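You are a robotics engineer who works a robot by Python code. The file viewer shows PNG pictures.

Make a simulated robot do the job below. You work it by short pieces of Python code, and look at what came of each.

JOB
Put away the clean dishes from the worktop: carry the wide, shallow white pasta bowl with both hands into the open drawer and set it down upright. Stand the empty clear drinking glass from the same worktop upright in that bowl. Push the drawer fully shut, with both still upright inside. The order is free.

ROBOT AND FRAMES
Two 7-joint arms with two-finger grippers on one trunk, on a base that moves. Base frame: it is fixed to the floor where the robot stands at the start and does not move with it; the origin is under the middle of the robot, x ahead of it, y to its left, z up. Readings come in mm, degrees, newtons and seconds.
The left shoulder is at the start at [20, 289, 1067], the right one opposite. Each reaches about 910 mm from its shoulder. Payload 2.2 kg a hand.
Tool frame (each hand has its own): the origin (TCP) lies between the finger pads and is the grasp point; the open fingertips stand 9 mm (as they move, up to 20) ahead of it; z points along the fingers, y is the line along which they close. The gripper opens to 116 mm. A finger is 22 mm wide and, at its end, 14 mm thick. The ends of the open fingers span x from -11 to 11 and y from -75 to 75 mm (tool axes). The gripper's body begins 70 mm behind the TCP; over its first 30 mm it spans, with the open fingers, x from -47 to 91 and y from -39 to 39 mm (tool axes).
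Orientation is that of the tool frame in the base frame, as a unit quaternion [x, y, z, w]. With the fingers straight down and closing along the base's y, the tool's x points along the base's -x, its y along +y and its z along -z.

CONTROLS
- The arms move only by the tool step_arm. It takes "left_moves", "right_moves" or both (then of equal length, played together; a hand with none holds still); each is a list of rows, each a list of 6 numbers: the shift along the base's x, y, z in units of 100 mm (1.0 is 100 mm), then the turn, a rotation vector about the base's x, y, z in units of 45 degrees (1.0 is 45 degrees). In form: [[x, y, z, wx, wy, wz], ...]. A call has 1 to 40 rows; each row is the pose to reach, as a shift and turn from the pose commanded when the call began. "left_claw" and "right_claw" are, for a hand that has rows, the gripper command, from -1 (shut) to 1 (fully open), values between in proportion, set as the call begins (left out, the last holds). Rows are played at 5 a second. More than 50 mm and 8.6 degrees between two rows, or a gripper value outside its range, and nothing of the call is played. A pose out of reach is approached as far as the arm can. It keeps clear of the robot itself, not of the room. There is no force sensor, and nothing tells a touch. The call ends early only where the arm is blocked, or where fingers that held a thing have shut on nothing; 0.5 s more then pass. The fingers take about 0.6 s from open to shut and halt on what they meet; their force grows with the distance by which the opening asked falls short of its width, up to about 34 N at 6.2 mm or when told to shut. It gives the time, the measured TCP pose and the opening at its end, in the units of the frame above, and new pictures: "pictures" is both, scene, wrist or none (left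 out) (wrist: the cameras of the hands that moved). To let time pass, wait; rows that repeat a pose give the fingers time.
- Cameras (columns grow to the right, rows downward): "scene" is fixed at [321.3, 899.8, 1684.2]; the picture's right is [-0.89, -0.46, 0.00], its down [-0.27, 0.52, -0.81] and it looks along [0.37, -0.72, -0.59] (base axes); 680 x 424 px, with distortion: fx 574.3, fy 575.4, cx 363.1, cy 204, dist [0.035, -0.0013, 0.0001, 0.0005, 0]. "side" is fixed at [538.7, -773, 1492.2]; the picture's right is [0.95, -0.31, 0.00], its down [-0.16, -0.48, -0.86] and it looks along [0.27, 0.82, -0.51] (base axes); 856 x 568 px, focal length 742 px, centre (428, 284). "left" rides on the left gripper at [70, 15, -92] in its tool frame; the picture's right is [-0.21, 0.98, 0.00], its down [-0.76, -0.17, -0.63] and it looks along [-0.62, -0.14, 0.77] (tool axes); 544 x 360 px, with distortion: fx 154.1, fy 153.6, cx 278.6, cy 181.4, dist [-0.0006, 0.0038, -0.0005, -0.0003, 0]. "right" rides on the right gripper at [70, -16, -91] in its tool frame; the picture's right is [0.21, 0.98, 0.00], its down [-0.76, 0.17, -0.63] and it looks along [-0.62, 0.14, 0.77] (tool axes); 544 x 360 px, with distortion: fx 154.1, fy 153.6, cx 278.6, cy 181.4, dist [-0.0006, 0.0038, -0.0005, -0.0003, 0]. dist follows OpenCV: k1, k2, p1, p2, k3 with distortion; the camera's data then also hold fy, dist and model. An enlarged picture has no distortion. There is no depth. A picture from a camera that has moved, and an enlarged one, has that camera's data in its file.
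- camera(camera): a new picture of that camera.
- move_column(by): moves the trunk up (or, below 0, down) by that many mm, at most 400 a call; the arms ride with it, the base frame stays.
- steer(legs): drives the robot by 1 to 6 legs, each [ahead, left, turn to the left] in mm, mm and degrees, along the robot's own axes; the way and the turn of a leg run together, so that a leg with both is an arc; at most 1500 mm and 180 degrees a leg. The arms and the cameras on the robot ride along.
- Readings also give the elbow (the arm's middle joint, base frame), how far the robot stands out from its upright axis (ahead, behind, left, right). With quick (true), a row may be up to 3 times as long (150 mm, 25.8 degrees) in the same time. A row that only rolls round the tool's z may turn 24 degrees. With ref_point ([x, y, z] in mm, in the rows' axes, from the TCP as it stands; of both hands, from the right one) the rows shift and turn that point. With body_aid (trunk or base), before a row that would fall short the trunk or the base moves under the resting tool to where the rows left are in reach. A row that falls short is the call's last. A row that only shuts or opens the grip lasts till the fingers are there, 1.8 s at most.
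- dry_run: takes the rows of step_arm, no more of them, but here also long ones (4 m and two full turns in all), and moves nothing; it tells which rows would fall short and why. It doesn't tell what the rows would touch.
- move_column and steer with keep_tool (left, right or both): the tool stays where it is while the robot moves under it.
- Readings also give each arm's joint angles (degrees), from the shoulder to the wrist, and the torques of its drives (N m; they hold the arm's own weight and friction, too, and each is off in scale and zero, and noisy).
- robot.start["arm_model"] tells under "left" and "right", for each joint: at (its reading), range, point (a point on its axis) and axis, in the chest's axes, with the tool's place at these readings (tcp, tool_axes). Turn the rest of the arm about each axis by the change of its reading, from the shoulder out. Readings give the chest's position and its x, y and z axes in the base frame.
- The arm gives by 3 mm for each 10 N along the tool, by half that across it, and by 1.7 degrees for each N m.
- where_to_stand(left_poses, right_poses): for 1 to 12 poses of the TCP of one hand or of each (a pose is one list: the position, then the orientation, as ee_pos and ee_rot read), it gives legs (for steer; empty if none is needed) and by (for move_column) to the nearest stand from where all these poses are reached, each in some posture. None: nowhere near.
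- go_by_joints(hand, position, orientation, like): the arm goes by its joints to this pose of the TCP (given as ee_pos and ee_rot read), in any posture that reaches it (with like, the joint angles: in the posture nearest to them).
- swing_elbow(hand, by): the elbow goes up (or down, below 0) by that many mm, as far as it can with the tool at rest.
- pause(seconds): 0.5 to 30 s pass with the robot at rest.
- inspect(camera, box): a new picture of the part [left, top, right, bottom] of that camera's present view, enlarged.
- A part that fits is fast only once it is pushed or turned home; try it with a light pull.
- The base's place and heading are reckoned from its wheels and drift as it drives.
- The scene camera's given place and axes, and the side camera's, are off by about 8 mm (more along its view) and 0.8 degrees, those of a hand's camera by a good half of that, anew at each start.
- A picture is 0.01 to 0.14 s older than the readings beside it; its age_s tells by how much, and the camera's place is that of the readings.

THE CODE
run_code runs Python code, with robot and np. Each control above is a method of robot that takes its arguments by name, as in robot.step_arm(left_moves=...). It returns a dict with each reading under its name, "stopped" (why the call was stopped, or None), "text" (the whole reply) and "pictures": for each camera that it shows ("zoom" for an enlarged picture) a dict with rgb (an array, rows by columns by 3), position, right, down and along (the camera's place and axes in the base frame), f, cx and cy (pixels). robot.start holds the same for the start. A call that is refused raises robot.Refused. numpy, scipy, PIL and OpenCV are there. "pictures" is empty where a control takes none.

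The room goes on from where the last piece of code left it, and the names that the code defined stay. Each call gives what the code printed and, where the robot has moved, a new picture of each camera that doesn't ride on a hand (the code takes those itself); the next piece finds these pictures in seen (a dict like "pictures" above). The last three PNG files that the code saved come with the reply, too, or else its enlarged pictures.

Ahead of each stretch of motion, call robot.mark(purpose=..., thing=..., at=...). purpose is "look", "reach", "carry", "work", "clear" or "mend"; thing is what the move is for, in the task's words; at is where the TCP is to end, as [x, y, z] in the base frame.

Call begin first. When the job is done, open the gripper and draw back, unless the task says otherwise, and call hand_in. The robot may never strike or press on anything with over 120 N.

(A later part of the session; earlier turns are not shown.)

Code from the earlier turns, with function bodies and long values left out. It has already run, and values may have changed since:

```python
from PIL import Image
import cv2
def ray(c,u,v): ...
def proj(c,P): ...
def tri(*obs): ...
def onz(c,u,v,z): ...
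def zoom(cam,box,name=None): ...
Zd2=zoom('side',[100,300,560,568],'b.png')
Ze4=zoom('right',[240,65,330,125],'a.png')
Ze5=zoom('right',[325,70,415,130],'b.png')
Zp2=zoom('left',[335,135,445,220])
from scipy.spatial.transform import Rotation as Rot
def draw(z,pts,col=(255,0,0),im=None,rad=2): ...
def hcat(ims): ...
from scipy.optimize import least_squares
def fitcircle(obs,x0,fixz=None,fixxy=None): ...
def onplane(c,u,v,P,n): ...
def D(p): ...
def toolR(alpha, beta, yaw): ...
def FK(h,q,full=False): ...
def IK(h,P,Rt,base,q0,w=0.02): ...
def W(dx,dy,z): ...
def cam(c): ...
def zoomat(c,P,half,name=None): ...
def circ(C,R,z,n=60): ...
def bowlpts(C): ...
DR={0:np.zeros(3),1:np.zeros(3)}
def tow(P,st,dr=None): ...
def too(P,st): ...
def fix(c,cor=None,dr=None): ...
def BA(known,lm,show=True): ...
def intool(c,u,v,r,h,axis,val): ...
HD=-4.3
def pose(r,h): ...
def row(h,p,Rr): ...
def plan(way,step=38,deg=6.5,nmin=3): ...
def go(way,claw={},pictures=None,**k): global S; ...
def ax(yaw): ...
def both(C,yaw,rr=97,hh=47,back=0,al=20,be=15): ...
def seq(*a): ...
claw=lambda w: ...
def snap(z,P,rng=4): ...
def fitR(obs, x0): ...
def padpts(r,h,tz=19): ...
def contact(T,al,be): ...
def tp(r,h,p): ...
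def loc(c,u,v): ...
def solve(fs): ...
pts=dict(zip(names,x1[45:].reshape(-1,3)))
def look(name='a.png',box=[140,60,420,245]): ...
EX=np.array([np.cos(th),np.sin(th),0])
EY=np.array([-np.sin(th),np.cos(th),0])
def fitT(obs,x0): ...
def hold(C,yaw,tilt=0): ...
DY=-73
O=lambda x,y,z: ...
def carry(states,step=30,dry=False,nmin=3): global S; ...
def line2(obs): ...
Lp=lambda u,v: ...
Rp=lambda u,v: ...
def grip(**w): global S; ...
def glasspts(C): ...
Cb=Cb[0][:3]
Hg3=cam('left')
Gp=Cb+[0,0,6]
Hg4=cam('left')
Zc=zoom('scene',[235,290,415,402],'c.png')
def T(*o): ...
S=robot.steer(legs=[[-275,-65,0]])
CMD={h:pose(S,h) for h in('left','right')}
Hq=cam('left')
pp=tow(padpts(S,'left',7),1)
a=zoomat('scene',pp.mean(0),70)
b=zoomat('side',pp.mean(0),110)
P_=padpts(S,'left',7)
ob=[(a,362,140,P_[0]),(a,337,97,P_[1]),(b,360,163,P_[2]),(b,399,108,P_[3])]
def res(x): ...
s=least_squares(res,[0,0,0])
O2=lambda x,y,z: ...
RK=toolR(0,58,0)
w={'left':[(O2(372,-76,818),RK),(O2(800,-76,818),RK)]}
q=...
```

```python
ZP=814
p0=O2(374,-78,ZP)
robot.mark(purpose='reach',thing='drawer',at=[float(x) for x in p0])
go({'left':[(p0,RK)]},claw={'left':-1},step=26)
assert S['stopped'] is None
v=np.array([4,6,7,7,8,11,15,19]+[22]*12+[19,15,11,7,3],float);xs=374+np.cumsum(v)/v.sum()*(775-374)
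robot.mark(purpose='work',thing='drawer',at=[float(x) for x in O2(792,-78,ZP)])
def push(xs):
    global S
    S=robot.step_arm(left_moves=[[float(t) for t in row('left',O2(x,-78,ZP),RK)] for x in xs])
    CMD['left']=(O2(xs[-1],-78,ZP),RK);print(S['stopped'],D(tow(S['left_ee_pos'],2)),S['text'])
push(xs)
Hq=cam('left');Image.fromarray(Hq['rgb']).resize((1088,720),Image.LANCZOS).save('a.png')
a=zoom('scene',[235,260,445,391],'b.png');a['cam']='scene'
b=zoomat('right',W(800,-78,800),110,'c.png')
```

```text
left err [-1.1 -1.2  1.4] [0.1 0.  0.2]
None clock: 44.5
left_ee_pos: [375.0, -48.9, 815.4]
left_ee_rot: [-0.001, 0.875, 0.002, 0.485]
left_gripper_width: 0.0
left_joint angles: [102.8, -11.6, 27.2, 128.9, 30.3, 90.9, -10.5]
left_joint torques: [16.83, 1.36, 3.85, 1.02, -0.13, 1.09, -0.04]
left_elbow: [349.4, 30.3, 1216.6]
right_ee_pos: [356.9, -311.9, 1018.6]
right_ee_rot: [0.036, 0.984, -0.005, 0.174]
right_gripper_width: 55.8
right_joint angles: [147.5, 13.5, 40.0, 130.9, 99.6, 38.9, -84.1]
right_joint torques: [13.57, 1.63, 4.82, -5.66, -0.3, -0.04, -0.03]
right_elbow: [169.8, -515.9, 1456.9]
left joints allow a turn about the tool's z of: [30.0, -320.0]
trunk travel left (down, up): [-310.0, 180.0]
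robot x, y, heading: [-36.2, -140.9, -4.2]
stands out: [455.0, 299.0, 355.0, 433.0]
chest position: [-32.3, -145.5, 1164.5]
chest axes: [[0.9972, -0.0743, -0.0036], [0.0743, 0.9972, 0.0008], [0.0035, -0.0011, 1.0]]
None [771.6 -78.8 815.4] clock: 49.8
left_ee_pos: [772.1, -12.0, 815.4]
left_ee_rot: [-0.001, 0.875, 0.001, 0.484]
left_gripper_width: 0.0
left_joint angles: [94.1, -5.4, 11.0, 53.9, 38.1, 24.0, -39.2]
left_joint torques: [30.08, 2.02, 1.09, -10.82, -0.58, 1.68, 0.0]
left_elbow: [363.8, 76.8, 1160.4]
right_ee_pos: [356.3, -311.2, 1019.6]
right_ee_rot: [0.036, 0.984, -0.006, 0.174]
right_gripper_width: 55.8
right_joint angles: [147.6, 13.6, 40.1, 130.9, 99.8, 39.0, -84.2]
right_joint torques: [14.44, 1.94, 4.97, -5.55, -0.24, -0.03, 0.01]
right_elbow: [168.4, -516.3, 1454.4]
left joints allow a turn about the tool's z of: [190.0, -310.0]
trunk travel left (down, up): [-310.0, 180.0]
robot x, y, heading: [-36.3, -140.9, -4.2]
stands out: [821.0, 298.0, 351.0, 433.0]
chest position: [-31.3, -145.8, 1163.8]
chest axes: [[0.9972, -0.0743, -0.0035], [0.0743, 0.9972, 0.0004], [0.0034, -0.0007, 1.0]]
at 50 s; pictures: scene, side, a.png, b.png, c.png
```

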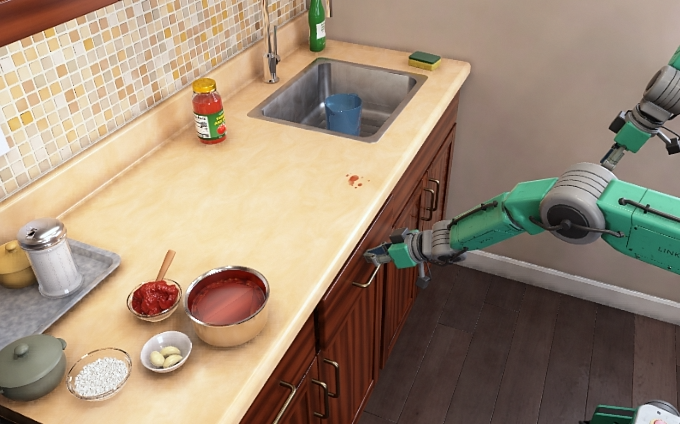

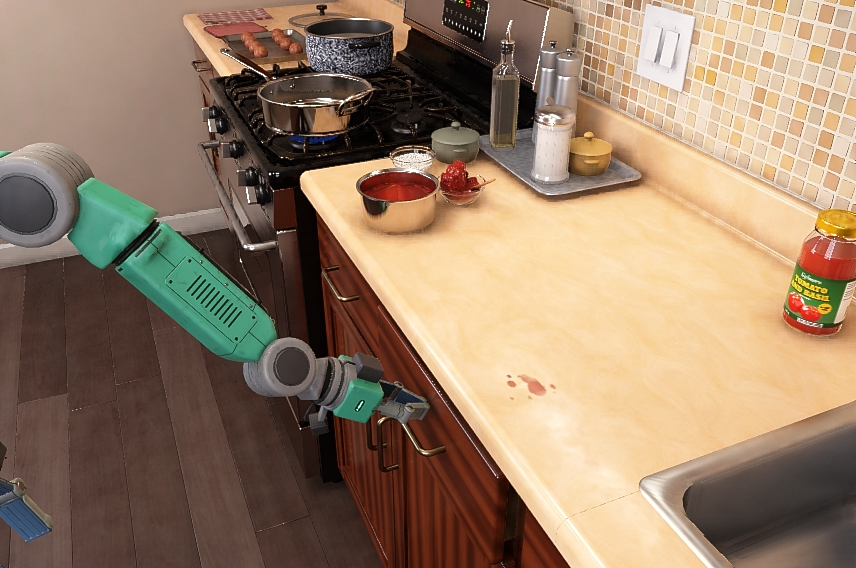

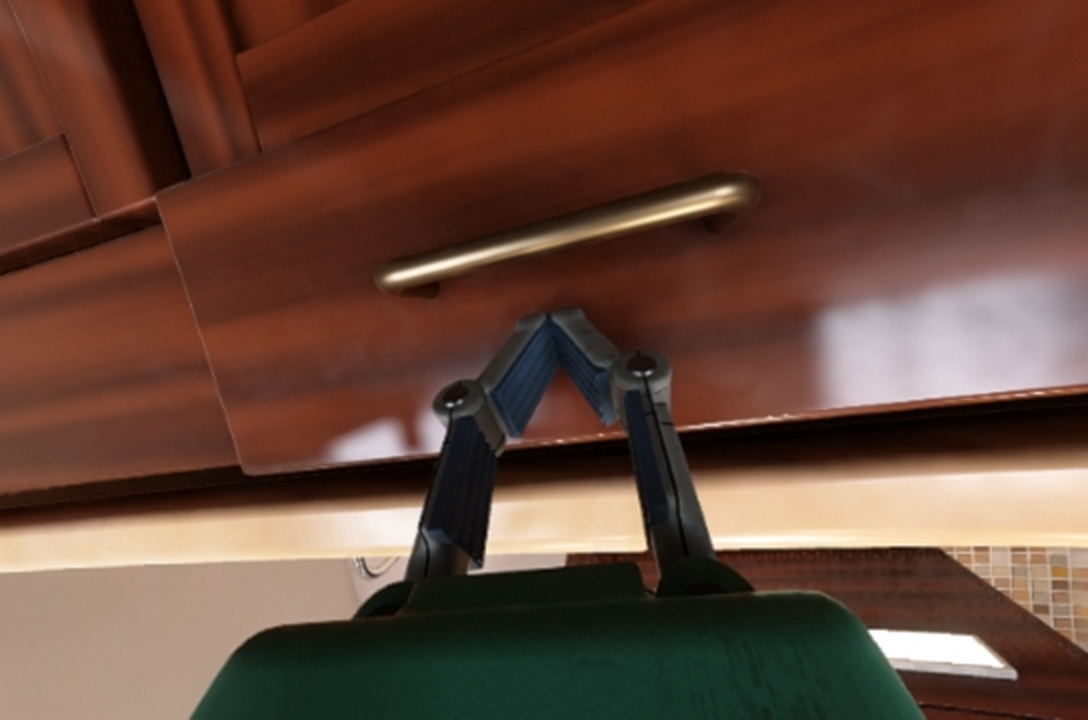

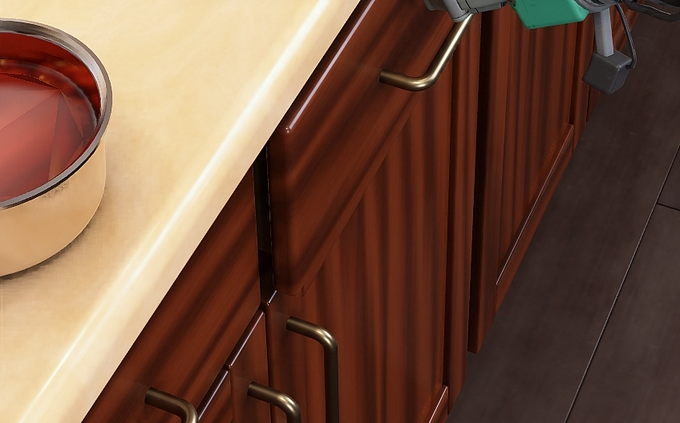

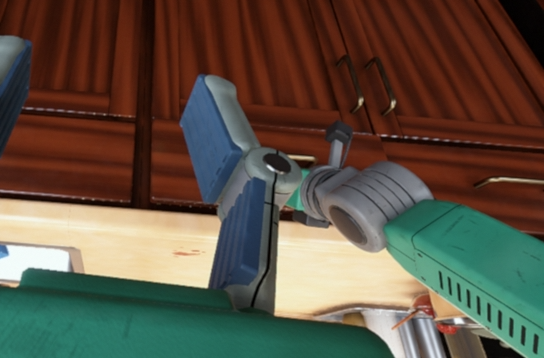

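```python
print('own',D(onz(fix(a),381,76,775)),D(onz(fix(a),426,83,775)),'neighbour',D(onz(fix(a),148,395,775)),D(onz(fix(a),190,411,775)))
b=zoom('side',[300,250,520,470],'a.png');b['cam']='side'
```

```text
own [790.1 -16.6 775. ] [758.7 -22.3 775. ] neighbour [810.9 278.1 775. ] [783.3 278.5 775. ]
at 50 s; pictures: a.png
```

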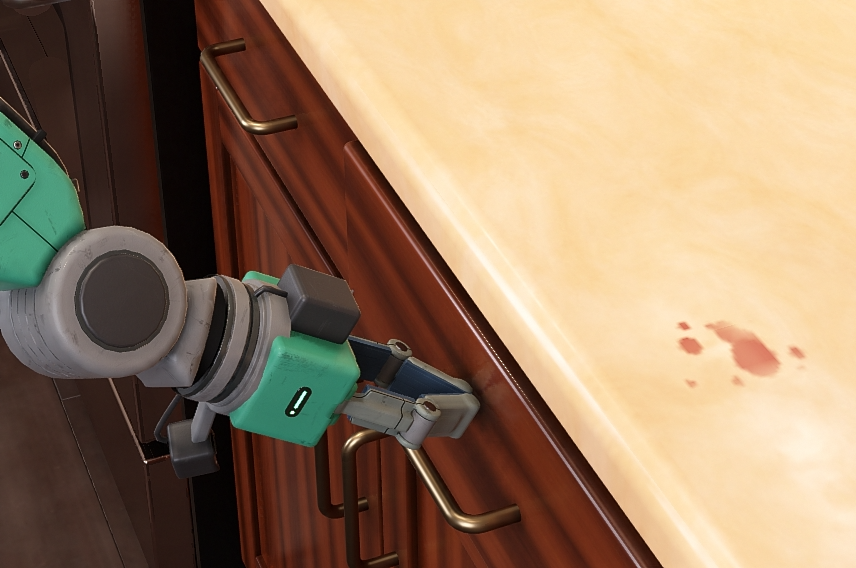

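```python
print('side: own',D(onz(fix(b),519,513,775)),'neighbour',D(onz(fix(b),297,121,775)))
robot.mark(purpose='work',thing='drawer',at=[float(x) for x in O2(795,-78,ZP)])
push([778,783,788,792,795,798,801])
a=zoom('scene',[235,260,445,391],'b.png');a['cam']='scene'
b=zoom('side',[300,250,520,470],'a.png');b['cam']='side'
Hq=cam('left');Image.fromarray(Hq['rgb']).resize((1088,720),Image.LANCZOS).save('c.png')
```

```text
side: own [ 788.7 -138.1  775. ] neighbour [811.4 274.4 775. ]
None [790.8 -79.  814.6] clock: 51.4
left_ee_pos: [791.3, -10.4, 814.6]
left_ee_rot: [-0.004, 0.876, 0.002, 0.483]
left_gripper_width: 0.0
left_joint angles: [90.0, -7.4, 6.5, 43.5, 49.7, 18.0, -47.3]
left_joint torques: [36.45, 0.37, 0.09, -16.57, -1.32, 1.84, -0.14]
left_elbow: [359.4, 65.1, 1135.4]
right_ee_pos: [354.5, -311.2, 1021.4]
right_ee_rot: [0.036, 0.984, -0.006, 0.175]
right_gripper_width: 55.8
right_joint angles: [147.5, 13.6, 40.1, 130.8, 99.8, 39.0, -84.3]
right_joint torques: [13.7, 1.18, 4.62, -5.81, -0.21, 0.03, -0.06]
right_elbow: [169.5, -517.9, 1453.2]
left joints allow a turn about the tool's z of: [210.0, -310.0]
trunk travel left (down, up): [-310.0, 180.0]
robot x, y, heading: [-36.5, -140.8, -4.1]
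stands out: [840.0, 299.0, 353.0, 433.0]
chest position: [-35.2, -145.0, 1165.2]
chest axes: [[0.9973, -0.0739, -0.0006], [0.0739, 0.9973, 0.0001], [0.0006, -0.0002, 1.0]]
at 51 s; pictures: scene, side, b.png, a.png, c.png
```

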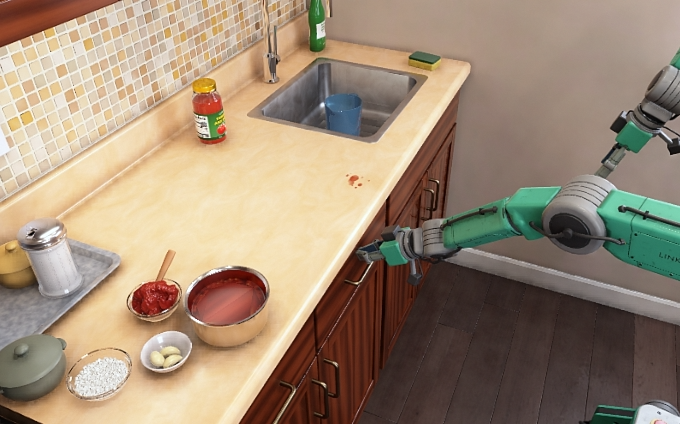

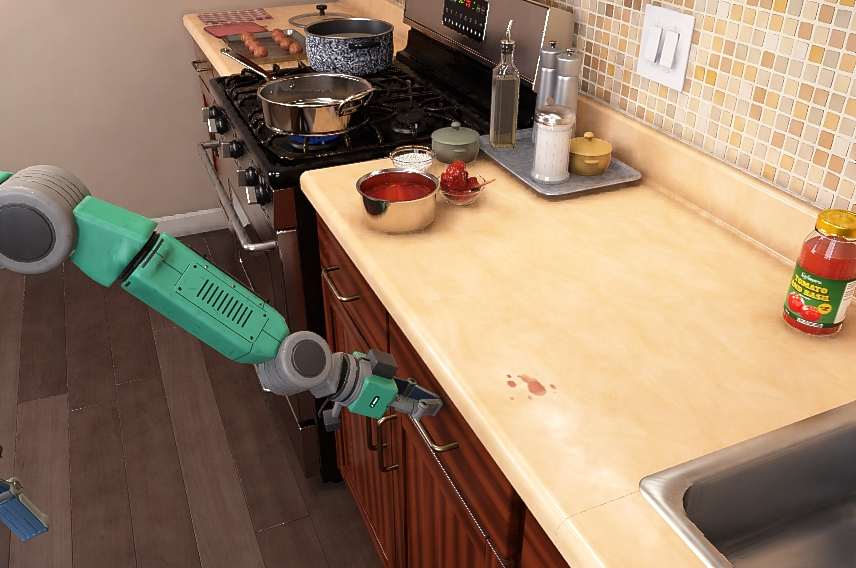

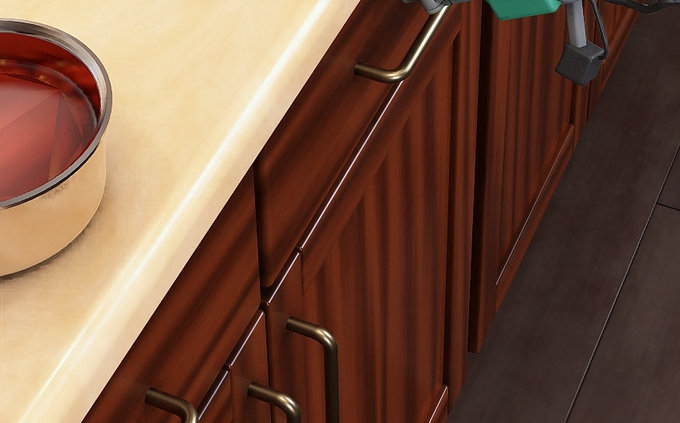

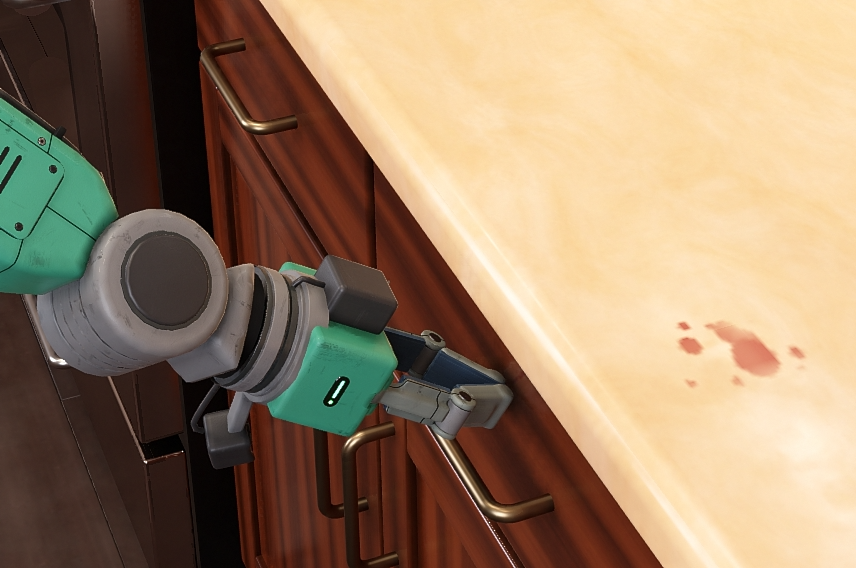

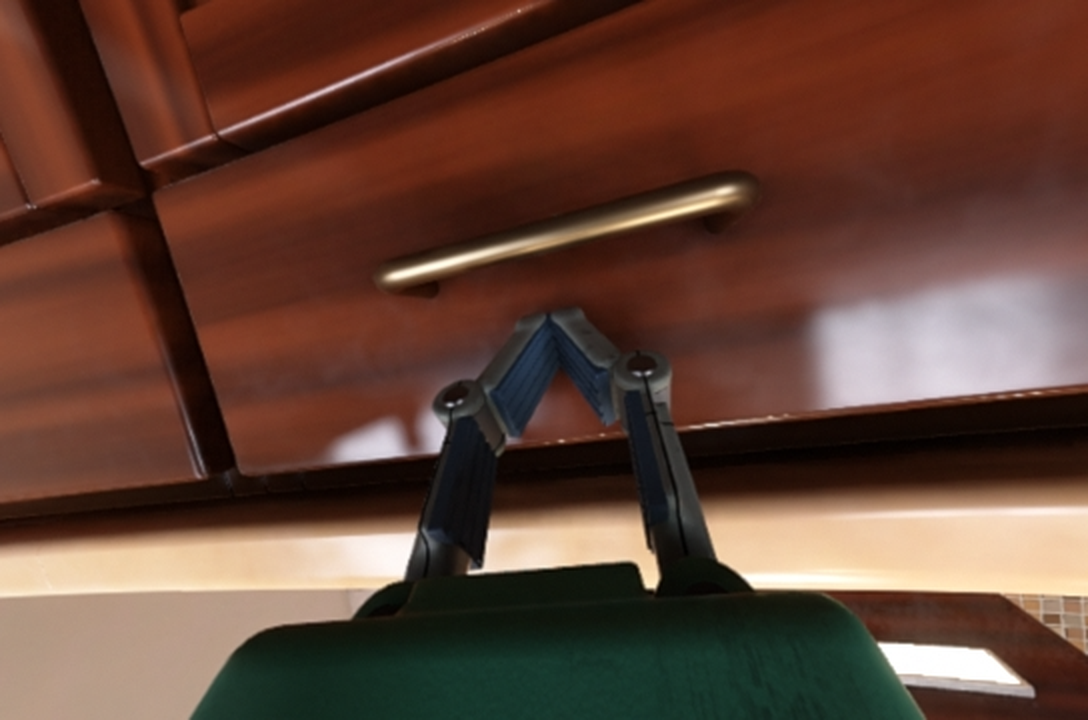

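```python
ps=[(783,814),(758,818),(725,826),(690,836),(660,845),(640,851),(630,854)]
robot.mark(purpose='clear',thing='drawer',at=[float(x) for x in O2(630,-78,854)])
S=robot.step_arm(left_moves=[[float(t) for t in row('left',O2(x,-78,z),RK)] for x,z in ps],left_claw=1)
print(S['stopped'],S['left_ee_pos'],S['left_gripper_width'],S['right_gripper_width'])
a2=zoom('scene',[235,260,445,391],'b.png');a2['cam']='scene'
b2=zoom('side',[300,250,520,470],'a.png');b2['cam']='side'
t=b['rgb'][488:530,500:562];m=cv2.matchTemplate(b2['rgb'][460:560,470:600],t,cv2.TM_CCOEFF_NORMED);print('handle shift px',np.array(cv2.minMaxLoc(m)[3])-[30,28],m.max())
print('own',D(onz(fix(a2),355,69,775)),D(onz(fix(b2),552,502,775)),'neighbour',D(onz(fix(a2),148,395,775)),D(onz(fix(b2),297,121,775)))
```

```text
None [628.9, -24.8, 854.3] 114.4 55.8
handle shift px [0 0] 0.9952852
own [809.7 -16.  775. ] [ 808.4 -137.8  775. ] neighbour [810.9 278.1 775. ] [811.4 274.4 775. ]
at 53 s; pictures: scene, side, b.png, a.png
```

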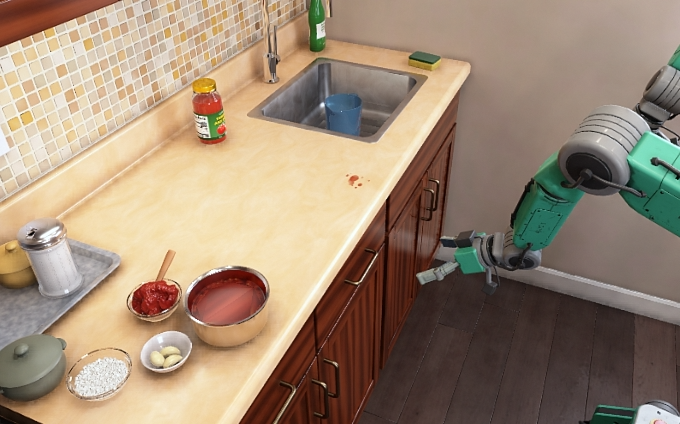

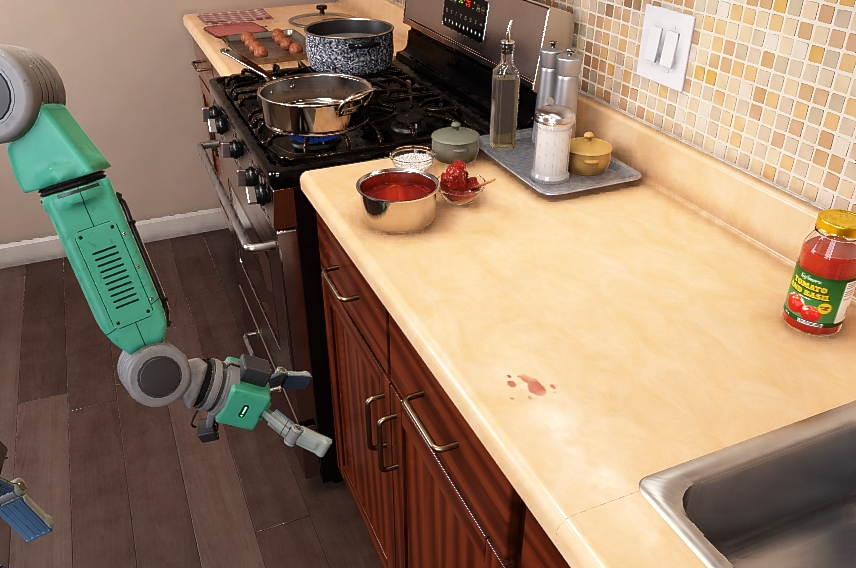

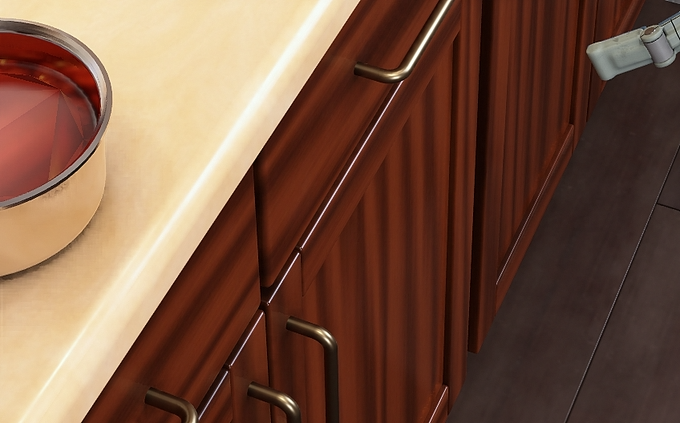

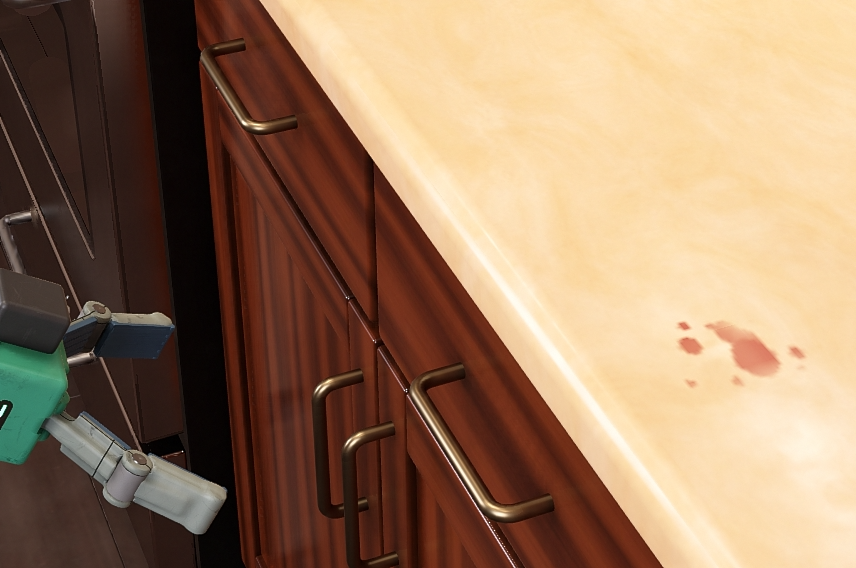

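Request:
hand_in()

```text
Handed in.
```

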